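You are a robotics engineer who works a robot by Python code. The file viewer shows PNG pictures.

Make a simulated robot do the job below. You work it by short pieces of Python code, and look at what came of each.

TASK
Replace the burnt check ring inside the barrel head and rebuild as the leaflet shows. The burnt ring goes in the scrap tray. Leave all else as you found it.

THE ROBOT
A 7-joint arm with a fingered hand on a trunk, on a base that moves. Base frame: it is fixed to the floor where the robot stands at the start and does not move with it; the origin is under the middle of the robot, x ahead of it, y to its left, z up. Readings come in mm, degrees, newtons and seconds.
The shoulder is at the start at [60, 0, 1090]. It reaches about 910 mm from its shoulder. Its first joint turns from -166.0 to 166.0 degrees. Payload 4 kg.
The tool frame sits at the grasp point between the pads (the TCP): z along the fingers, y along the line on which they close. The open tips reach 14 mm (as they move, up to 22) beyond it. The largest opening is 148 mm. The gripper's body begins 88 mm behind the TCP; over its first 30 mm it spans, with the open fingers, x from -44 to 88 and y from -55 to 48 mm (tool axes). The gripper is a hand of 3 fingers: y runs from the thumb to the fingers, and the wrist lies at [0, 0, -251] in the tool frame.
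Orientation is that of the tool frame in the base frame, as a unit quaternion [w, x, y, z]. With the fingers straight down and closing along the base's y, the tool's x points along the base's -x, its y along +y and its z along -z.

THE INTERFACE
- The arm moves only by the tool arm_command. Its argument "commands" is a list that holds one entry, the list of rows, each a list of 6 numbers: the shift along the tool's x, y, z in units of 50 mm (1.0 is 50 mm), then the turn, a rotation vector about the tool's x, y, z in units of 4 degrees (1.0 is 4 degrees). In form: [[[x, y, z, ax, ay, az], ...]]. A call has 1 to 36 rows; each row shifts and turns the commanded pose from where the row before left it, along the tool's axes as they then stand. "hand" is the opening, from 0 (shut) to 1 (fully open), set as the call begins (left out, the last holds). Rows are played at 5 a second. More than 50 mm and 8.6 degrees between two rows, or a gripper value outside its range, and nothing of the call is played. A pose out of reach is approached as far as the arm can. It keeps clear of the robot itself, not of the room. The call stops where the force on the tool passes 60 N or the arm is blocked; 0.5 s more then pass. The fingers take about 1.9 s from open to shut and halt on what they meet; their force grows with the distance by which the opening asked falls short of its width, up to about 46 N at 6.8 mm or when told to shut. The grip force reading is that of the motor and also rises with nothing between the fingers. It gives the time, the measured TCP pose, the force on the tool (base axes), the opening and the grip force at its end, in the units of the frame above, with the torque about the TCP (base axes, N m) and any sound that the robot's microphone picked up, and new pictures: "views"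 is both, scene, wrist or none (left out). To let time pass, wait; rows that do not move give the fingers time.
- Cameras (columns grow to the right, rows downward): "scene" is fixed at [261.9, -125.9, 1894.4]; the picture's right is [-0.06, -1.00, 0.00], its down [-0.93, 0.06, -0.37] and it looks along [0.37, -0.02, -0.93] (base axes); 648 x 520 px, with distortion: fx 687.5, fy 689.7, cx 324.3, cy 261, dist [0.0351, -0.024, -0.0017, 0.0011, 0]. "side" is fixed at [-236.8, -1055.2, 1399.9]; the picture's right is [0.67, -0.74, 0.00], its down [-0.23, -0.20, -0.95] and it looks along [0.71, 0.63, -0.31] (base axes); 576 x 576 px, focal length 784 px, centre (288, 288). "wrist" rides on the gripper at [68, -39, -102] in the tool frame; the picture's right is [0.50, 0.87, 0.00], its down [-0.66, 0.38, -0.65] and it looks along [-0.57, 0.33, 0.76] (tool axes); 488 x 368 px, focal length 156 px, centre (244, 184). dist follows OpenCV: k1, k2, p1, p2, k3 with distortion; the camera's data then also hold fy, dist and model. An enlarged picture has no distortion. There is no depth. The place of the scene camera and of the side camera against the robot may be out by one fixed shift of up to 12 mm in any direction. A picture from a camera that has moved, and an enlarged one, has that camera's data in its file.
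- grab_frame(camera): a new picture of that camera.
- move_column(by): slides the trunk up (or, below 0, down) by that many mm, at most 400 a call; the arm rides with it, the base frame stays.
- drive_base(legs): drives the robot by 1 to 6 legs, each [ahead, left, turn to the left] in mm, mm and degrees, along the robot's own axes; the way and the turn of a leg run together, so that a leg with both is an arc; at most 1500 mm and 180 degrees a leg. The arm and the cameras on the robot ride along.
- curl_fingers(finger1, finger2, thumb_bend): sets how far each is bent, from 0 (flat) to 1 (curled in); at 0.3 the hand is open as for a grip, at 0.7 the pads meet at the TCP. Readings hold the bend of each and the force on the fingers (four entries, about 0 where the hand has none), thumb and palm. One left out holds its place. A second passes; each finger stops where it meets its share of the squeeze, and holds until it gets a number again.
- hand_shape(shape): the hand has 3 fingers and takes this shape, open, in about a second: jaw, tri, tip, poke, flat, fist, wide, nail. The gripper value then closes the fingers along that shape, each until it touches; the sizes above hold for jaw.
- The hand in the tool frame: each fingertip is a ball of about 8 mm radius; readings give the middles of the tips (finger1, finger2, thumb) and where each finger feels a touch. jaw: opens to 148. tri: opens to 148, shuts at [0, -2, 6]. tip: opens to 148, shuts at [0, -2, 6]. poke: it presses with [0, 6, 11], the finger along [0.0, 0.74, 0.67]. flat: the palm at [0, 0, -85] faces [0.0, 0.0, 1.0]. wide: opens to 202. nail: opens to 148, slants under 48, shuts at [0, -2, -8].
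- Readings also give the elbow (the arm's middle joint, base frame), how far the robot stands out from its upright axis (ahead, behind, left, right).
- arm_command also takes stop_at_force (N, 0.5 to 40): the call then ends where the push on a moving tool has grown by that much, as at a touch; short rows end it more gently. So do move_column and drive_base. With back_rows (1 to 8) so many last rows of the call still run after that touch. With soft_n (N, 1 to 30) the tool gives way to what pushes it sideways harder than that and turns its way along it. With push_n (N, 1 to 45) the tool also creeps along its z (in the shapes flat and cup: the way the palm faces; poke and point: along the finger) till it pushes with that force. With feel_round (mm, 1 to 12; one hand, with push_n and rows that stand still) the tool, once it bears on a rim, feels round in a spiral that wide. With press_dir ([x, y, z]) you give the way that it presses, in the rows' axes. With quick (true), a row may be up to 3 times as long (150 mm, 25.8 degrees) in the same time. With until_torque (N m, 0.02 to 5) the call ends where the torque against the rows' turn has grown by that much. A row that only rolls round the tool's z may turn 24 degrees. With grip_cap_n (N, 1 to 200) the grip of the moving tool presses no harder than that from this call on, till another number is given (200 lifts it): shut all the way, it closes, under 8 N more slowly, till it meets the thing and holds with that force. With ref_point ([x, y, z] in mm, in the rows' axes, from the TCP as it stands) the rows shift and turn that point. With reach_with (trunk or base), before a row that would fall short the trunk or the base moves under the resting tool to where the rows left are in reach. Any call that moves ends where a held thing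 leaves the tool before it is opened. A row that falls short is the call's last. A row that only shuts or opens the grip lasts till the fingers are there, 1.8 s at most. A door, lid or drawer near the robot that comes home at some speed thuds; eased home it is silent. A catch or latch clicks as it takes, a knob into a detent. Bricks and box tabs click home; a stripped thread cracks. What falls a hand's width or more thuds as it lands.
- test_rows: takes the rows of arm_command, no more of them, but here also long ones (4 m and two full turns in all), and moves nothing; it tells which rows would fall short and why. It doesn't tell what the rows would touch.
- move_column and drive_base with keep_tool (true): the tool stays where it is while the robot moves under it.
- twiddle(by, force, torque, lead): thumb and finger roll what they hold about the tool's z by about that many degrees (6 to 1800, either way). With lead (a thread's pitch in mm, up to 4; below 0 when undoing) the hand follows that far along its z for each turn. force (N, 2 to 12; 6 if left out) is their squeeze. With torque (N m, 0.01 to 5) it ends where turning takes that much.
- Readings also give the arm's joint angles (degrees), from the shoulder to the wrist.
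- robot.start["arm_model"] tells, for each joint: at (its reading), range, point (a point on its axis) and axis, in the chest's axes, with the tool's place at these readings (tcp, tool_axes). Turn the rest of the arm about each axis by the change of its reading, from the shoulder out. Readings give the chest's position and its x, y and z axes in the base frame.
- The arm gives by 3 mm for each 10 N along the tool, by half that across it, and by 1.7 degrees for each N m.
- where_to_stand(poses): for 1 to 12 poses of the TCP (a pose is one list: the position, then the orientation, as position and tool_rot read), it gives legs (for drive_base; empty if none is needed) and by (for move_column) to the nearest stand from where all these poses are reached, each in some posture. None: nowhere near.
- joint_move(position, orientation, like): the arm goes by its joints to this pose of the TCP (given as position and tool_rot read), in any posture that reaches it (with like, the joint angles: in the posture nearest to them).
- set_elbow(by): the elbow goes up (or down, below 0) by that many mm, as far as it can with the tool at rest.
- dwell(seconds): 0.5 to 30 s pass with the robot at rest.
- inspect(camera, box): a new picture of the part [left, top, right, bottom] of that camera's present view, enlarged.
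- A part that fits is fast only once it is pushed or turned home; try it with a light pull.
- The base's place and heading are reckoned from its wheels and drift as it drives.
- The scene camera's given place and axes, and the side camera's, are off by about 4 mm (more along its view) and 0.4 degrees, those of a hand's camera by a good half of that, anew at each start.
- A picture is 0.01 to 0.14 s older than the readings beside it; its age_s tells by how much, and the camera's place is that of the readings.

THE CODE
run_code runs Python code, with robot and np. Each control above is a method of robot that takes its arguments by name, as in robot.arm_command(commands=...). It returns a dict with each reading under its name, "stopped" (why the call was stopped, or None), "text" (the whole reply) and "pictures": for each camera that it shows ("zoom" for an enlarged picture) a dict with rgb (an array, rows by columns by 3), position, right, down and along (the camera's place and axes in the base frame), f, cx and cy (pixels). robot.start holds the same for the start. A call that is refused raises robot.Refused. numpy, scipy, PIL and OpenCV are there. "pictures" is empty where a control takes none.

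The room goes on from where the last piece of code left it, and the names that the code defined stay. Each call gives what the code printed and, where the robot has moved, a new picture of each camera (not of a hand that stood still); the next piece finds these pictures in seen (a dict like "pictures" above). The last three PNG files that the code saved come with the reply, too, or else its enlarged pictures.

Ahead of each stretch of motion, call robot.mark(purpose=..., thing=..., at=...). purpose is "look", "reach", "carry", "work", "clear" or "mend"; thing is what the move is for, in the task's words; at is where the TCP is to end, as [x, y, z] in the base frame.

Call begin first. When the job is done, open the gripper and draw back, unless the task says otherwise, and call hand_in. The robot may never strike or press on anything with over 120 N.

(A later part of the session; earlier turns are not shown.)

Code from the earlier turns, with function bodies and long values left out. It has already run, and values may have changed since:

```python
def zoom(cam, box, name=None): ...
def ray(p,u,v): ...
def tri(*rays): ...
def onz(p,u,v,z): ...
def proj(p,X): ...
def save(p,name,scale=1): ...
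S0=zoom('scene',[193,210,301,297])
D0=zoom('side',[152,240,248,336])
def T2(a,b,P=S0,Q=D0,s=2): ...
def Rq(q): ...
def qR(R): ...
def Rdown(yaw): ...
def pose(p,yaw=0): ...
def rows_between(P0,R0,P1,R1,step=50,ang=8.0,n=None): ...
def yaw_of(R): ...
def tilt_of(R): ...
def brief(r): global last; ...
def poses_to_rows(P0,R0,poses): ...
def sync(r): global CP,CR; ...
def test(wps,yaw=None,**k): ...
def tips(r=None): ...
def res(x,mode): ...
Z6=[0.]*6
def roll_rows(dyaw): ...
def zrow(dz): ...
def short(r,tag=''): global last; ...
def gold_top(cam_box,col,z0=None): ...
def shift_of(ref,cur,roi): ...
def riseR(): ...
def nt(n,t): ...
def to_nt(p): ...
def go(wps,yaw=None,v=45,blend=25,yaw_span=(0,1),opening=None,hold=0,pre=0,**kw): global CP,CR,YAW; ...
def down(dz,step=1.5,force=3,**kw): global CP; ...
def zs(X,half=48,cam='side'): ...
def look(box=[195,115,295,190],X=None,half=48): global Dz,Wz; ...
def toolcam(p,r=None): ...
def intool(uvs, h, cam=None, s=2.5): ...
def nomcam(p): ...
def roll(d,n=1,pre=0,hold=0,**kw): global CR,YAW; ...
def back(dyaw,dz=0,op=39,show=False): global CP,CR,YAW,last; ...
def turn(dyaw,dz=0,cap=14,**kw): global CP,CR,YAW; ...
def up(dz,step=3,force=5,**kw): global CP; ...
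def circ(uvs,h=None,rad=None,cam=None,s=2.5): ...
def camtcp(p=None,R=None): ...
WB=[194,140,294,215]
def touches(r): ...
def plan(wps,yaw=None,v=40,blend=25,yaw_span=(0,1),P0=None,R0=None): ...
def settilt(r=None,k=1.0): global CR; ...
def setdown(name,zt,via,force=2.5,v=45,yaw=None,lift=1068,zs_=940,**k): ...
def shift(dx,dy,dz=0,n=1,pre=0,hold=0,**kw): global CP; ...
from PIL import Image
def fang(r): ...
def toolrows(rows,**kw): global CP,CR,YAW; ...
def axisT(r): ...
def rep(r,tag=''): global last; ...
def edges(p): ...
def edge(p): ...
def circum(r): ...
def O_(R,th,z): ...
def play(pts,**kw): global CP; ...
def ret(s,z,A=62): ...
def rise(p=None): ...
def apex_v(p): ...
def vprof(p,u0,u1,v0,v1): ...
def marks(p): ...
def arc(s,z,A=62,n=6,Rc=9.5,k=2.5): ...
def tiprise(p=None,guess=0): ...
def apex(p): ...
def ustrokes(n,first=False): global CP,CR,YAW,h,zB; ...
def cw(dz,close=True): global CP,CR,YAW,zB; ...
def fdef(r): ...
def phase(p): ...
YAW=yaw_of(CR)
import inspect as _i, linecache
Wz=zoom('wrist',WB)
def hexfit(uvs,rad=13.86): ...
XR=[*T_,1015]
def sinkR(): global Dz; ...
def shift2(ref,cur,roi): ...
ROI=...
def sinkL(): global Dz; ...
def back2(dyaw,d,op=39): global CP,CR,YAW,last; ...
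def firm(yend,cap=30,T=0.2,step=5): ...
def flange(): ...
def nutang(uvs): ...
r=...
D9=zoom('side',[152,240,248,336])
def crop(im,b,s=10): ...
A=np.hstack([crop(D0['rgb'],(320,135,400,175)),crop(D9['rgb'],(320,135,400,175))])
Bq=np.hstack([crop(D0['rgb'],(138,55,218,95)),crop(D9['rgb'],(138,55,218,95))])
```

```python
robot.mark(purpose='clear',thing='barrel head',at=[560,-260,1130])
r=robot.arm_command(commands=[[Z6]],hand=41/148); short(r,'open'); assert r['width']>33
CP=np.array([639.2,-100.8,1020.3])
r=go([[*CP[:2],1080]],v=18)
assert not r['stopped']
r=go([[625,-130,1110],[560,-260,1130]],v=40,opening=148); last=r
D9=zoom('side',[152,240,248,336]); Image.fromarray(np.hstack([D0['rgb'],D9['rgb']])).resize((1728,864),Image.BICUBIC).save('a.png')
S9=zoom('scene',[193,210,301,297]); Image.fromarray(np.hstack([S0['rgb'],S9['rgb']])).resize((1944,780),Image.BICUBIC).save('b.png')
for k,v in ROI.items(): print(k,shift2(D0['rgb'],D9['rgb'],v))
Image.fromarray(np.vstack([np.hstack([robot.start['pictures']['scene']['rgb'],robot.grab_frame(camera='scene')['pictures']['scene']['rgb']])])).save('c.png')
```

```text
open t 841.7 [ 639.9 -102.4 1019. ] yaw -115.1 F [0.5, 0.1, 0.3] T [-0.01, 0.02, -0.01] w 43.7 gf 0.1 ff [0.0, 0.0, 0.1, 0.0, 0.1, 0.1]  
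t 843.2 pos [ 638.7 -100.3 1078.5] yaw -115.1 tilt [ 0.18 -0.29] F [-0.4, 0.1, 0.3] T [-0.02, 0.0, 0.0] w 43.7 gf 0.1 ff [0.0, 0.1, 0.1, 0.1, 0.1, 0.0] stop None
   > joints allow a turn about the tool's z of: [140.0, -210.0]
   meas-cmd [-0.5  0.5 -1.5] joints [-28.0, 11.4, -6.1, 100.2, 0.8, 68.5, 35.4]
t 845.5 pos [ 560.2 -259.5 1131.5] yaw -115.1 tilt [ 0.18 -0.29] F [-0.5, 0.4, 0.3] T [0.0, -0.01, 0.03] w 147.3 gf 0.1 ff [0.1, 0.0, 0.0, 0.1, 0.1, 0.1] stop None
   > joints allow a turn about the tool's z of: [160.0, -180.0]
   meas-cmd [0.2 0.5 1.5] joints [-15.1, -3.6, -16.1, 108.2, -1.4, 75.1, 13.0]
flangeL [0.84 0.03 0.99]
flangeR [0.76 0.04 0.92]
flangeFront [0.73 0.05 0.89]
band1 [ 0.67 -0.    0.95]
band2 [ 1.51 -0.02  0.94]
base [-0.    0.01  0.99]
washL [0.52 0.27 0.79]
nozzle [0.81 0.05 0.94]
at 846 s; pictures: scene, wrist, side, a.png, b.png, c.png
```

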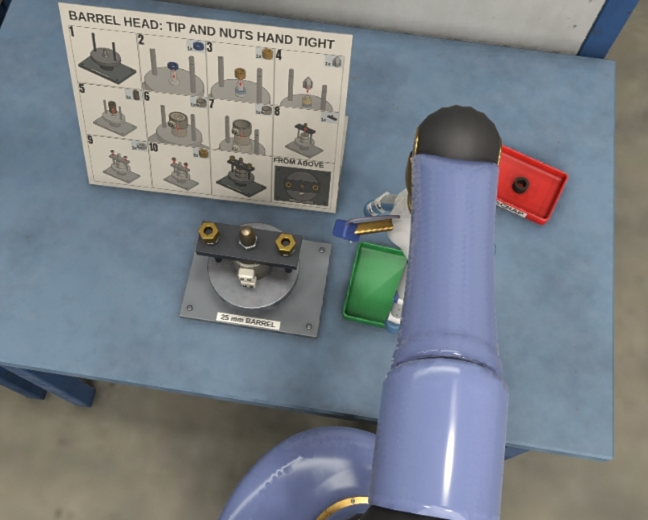

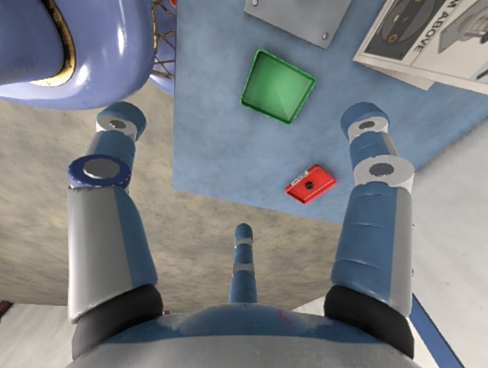

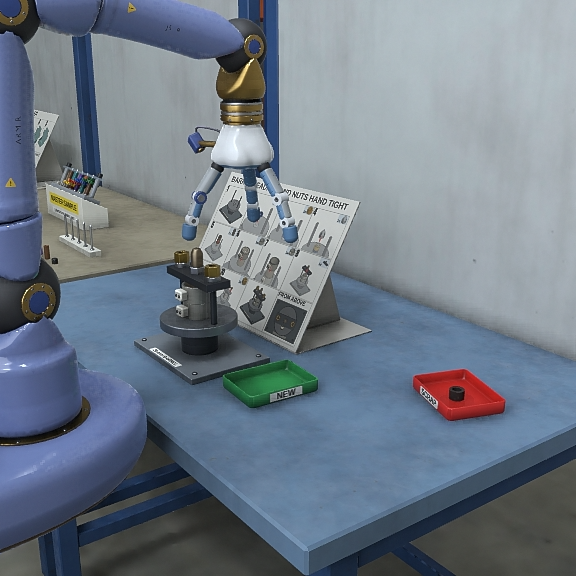

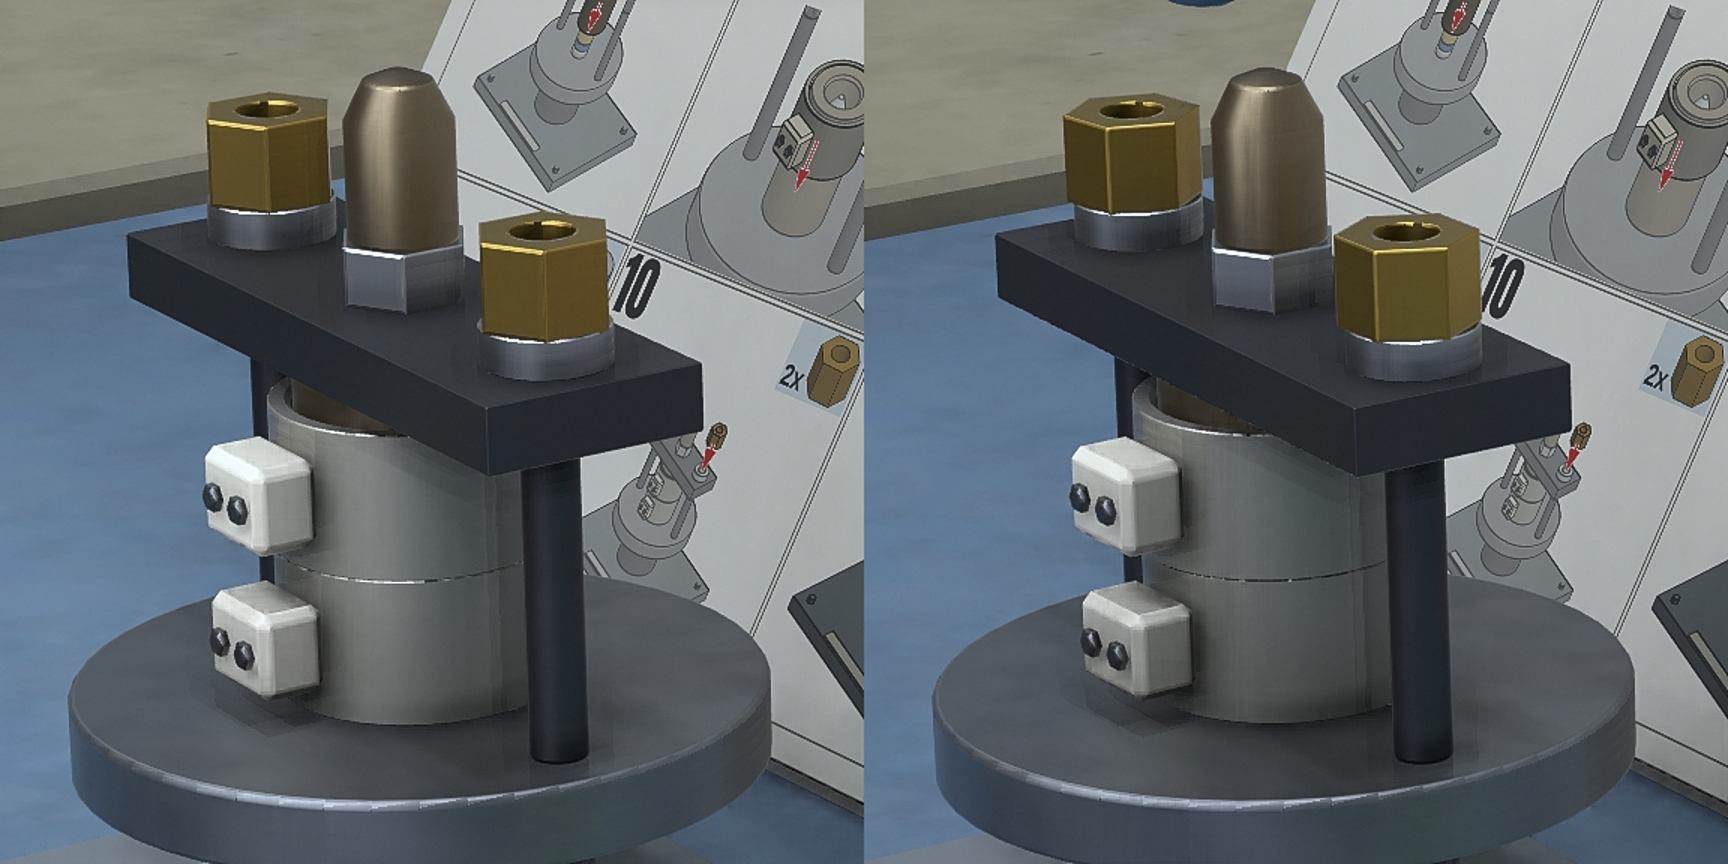

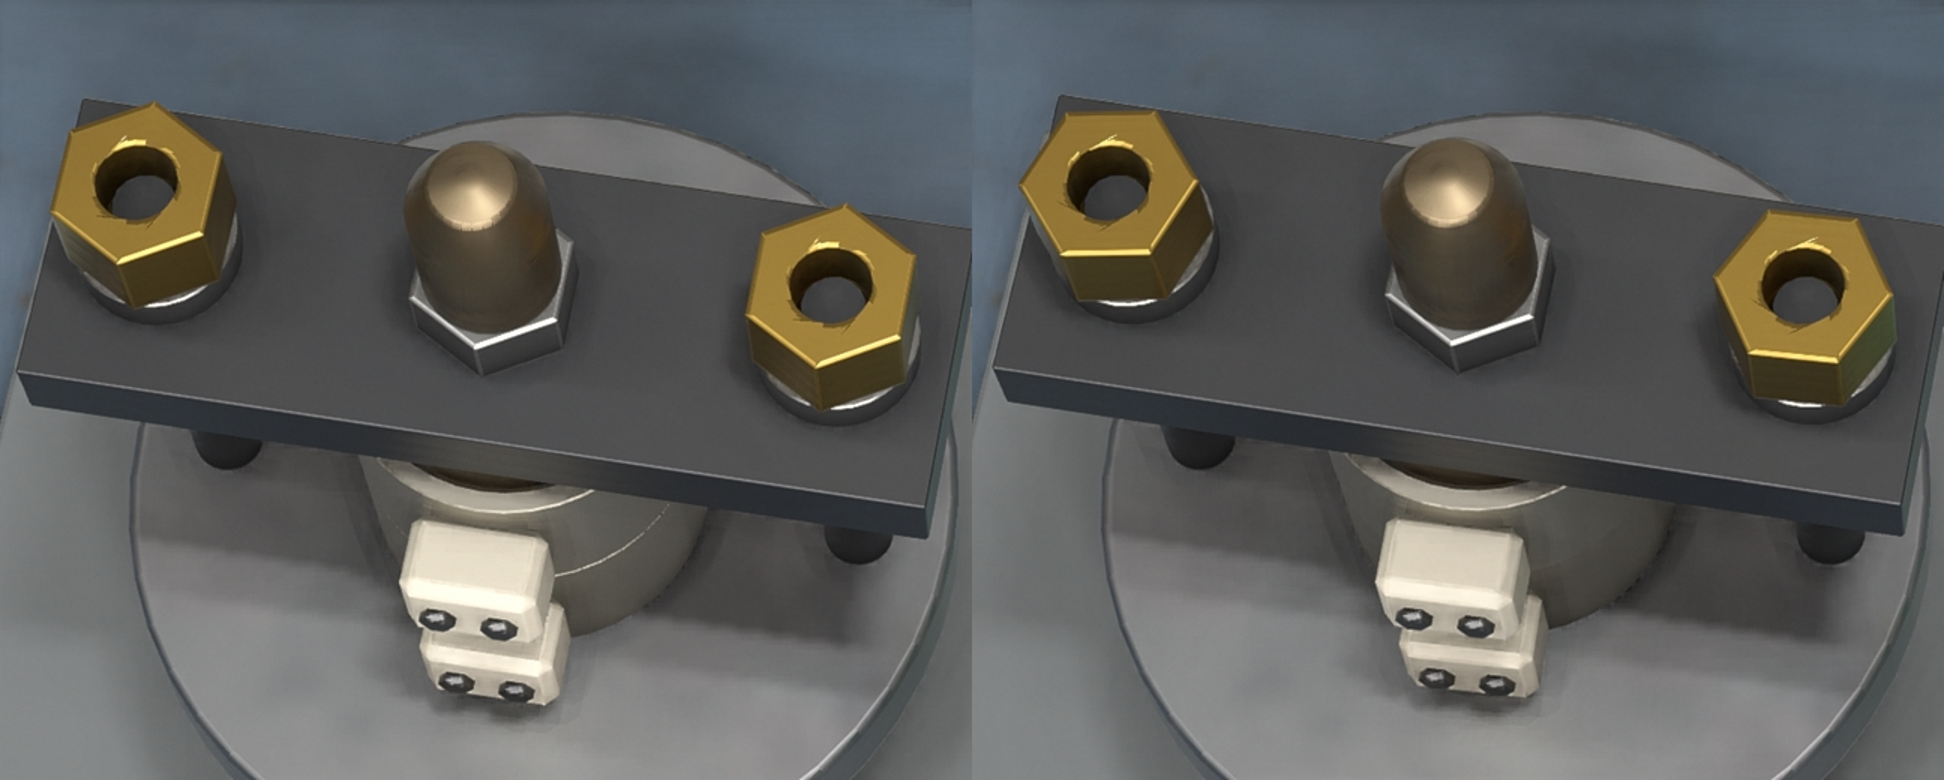

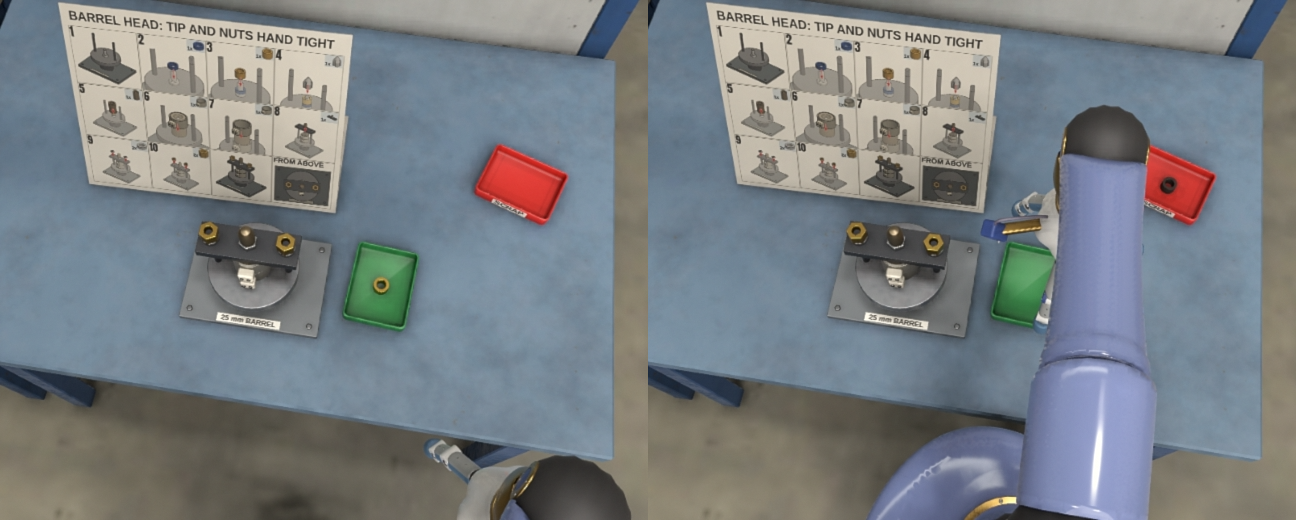

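Request:
hand_in()

```text
Handed in.
```

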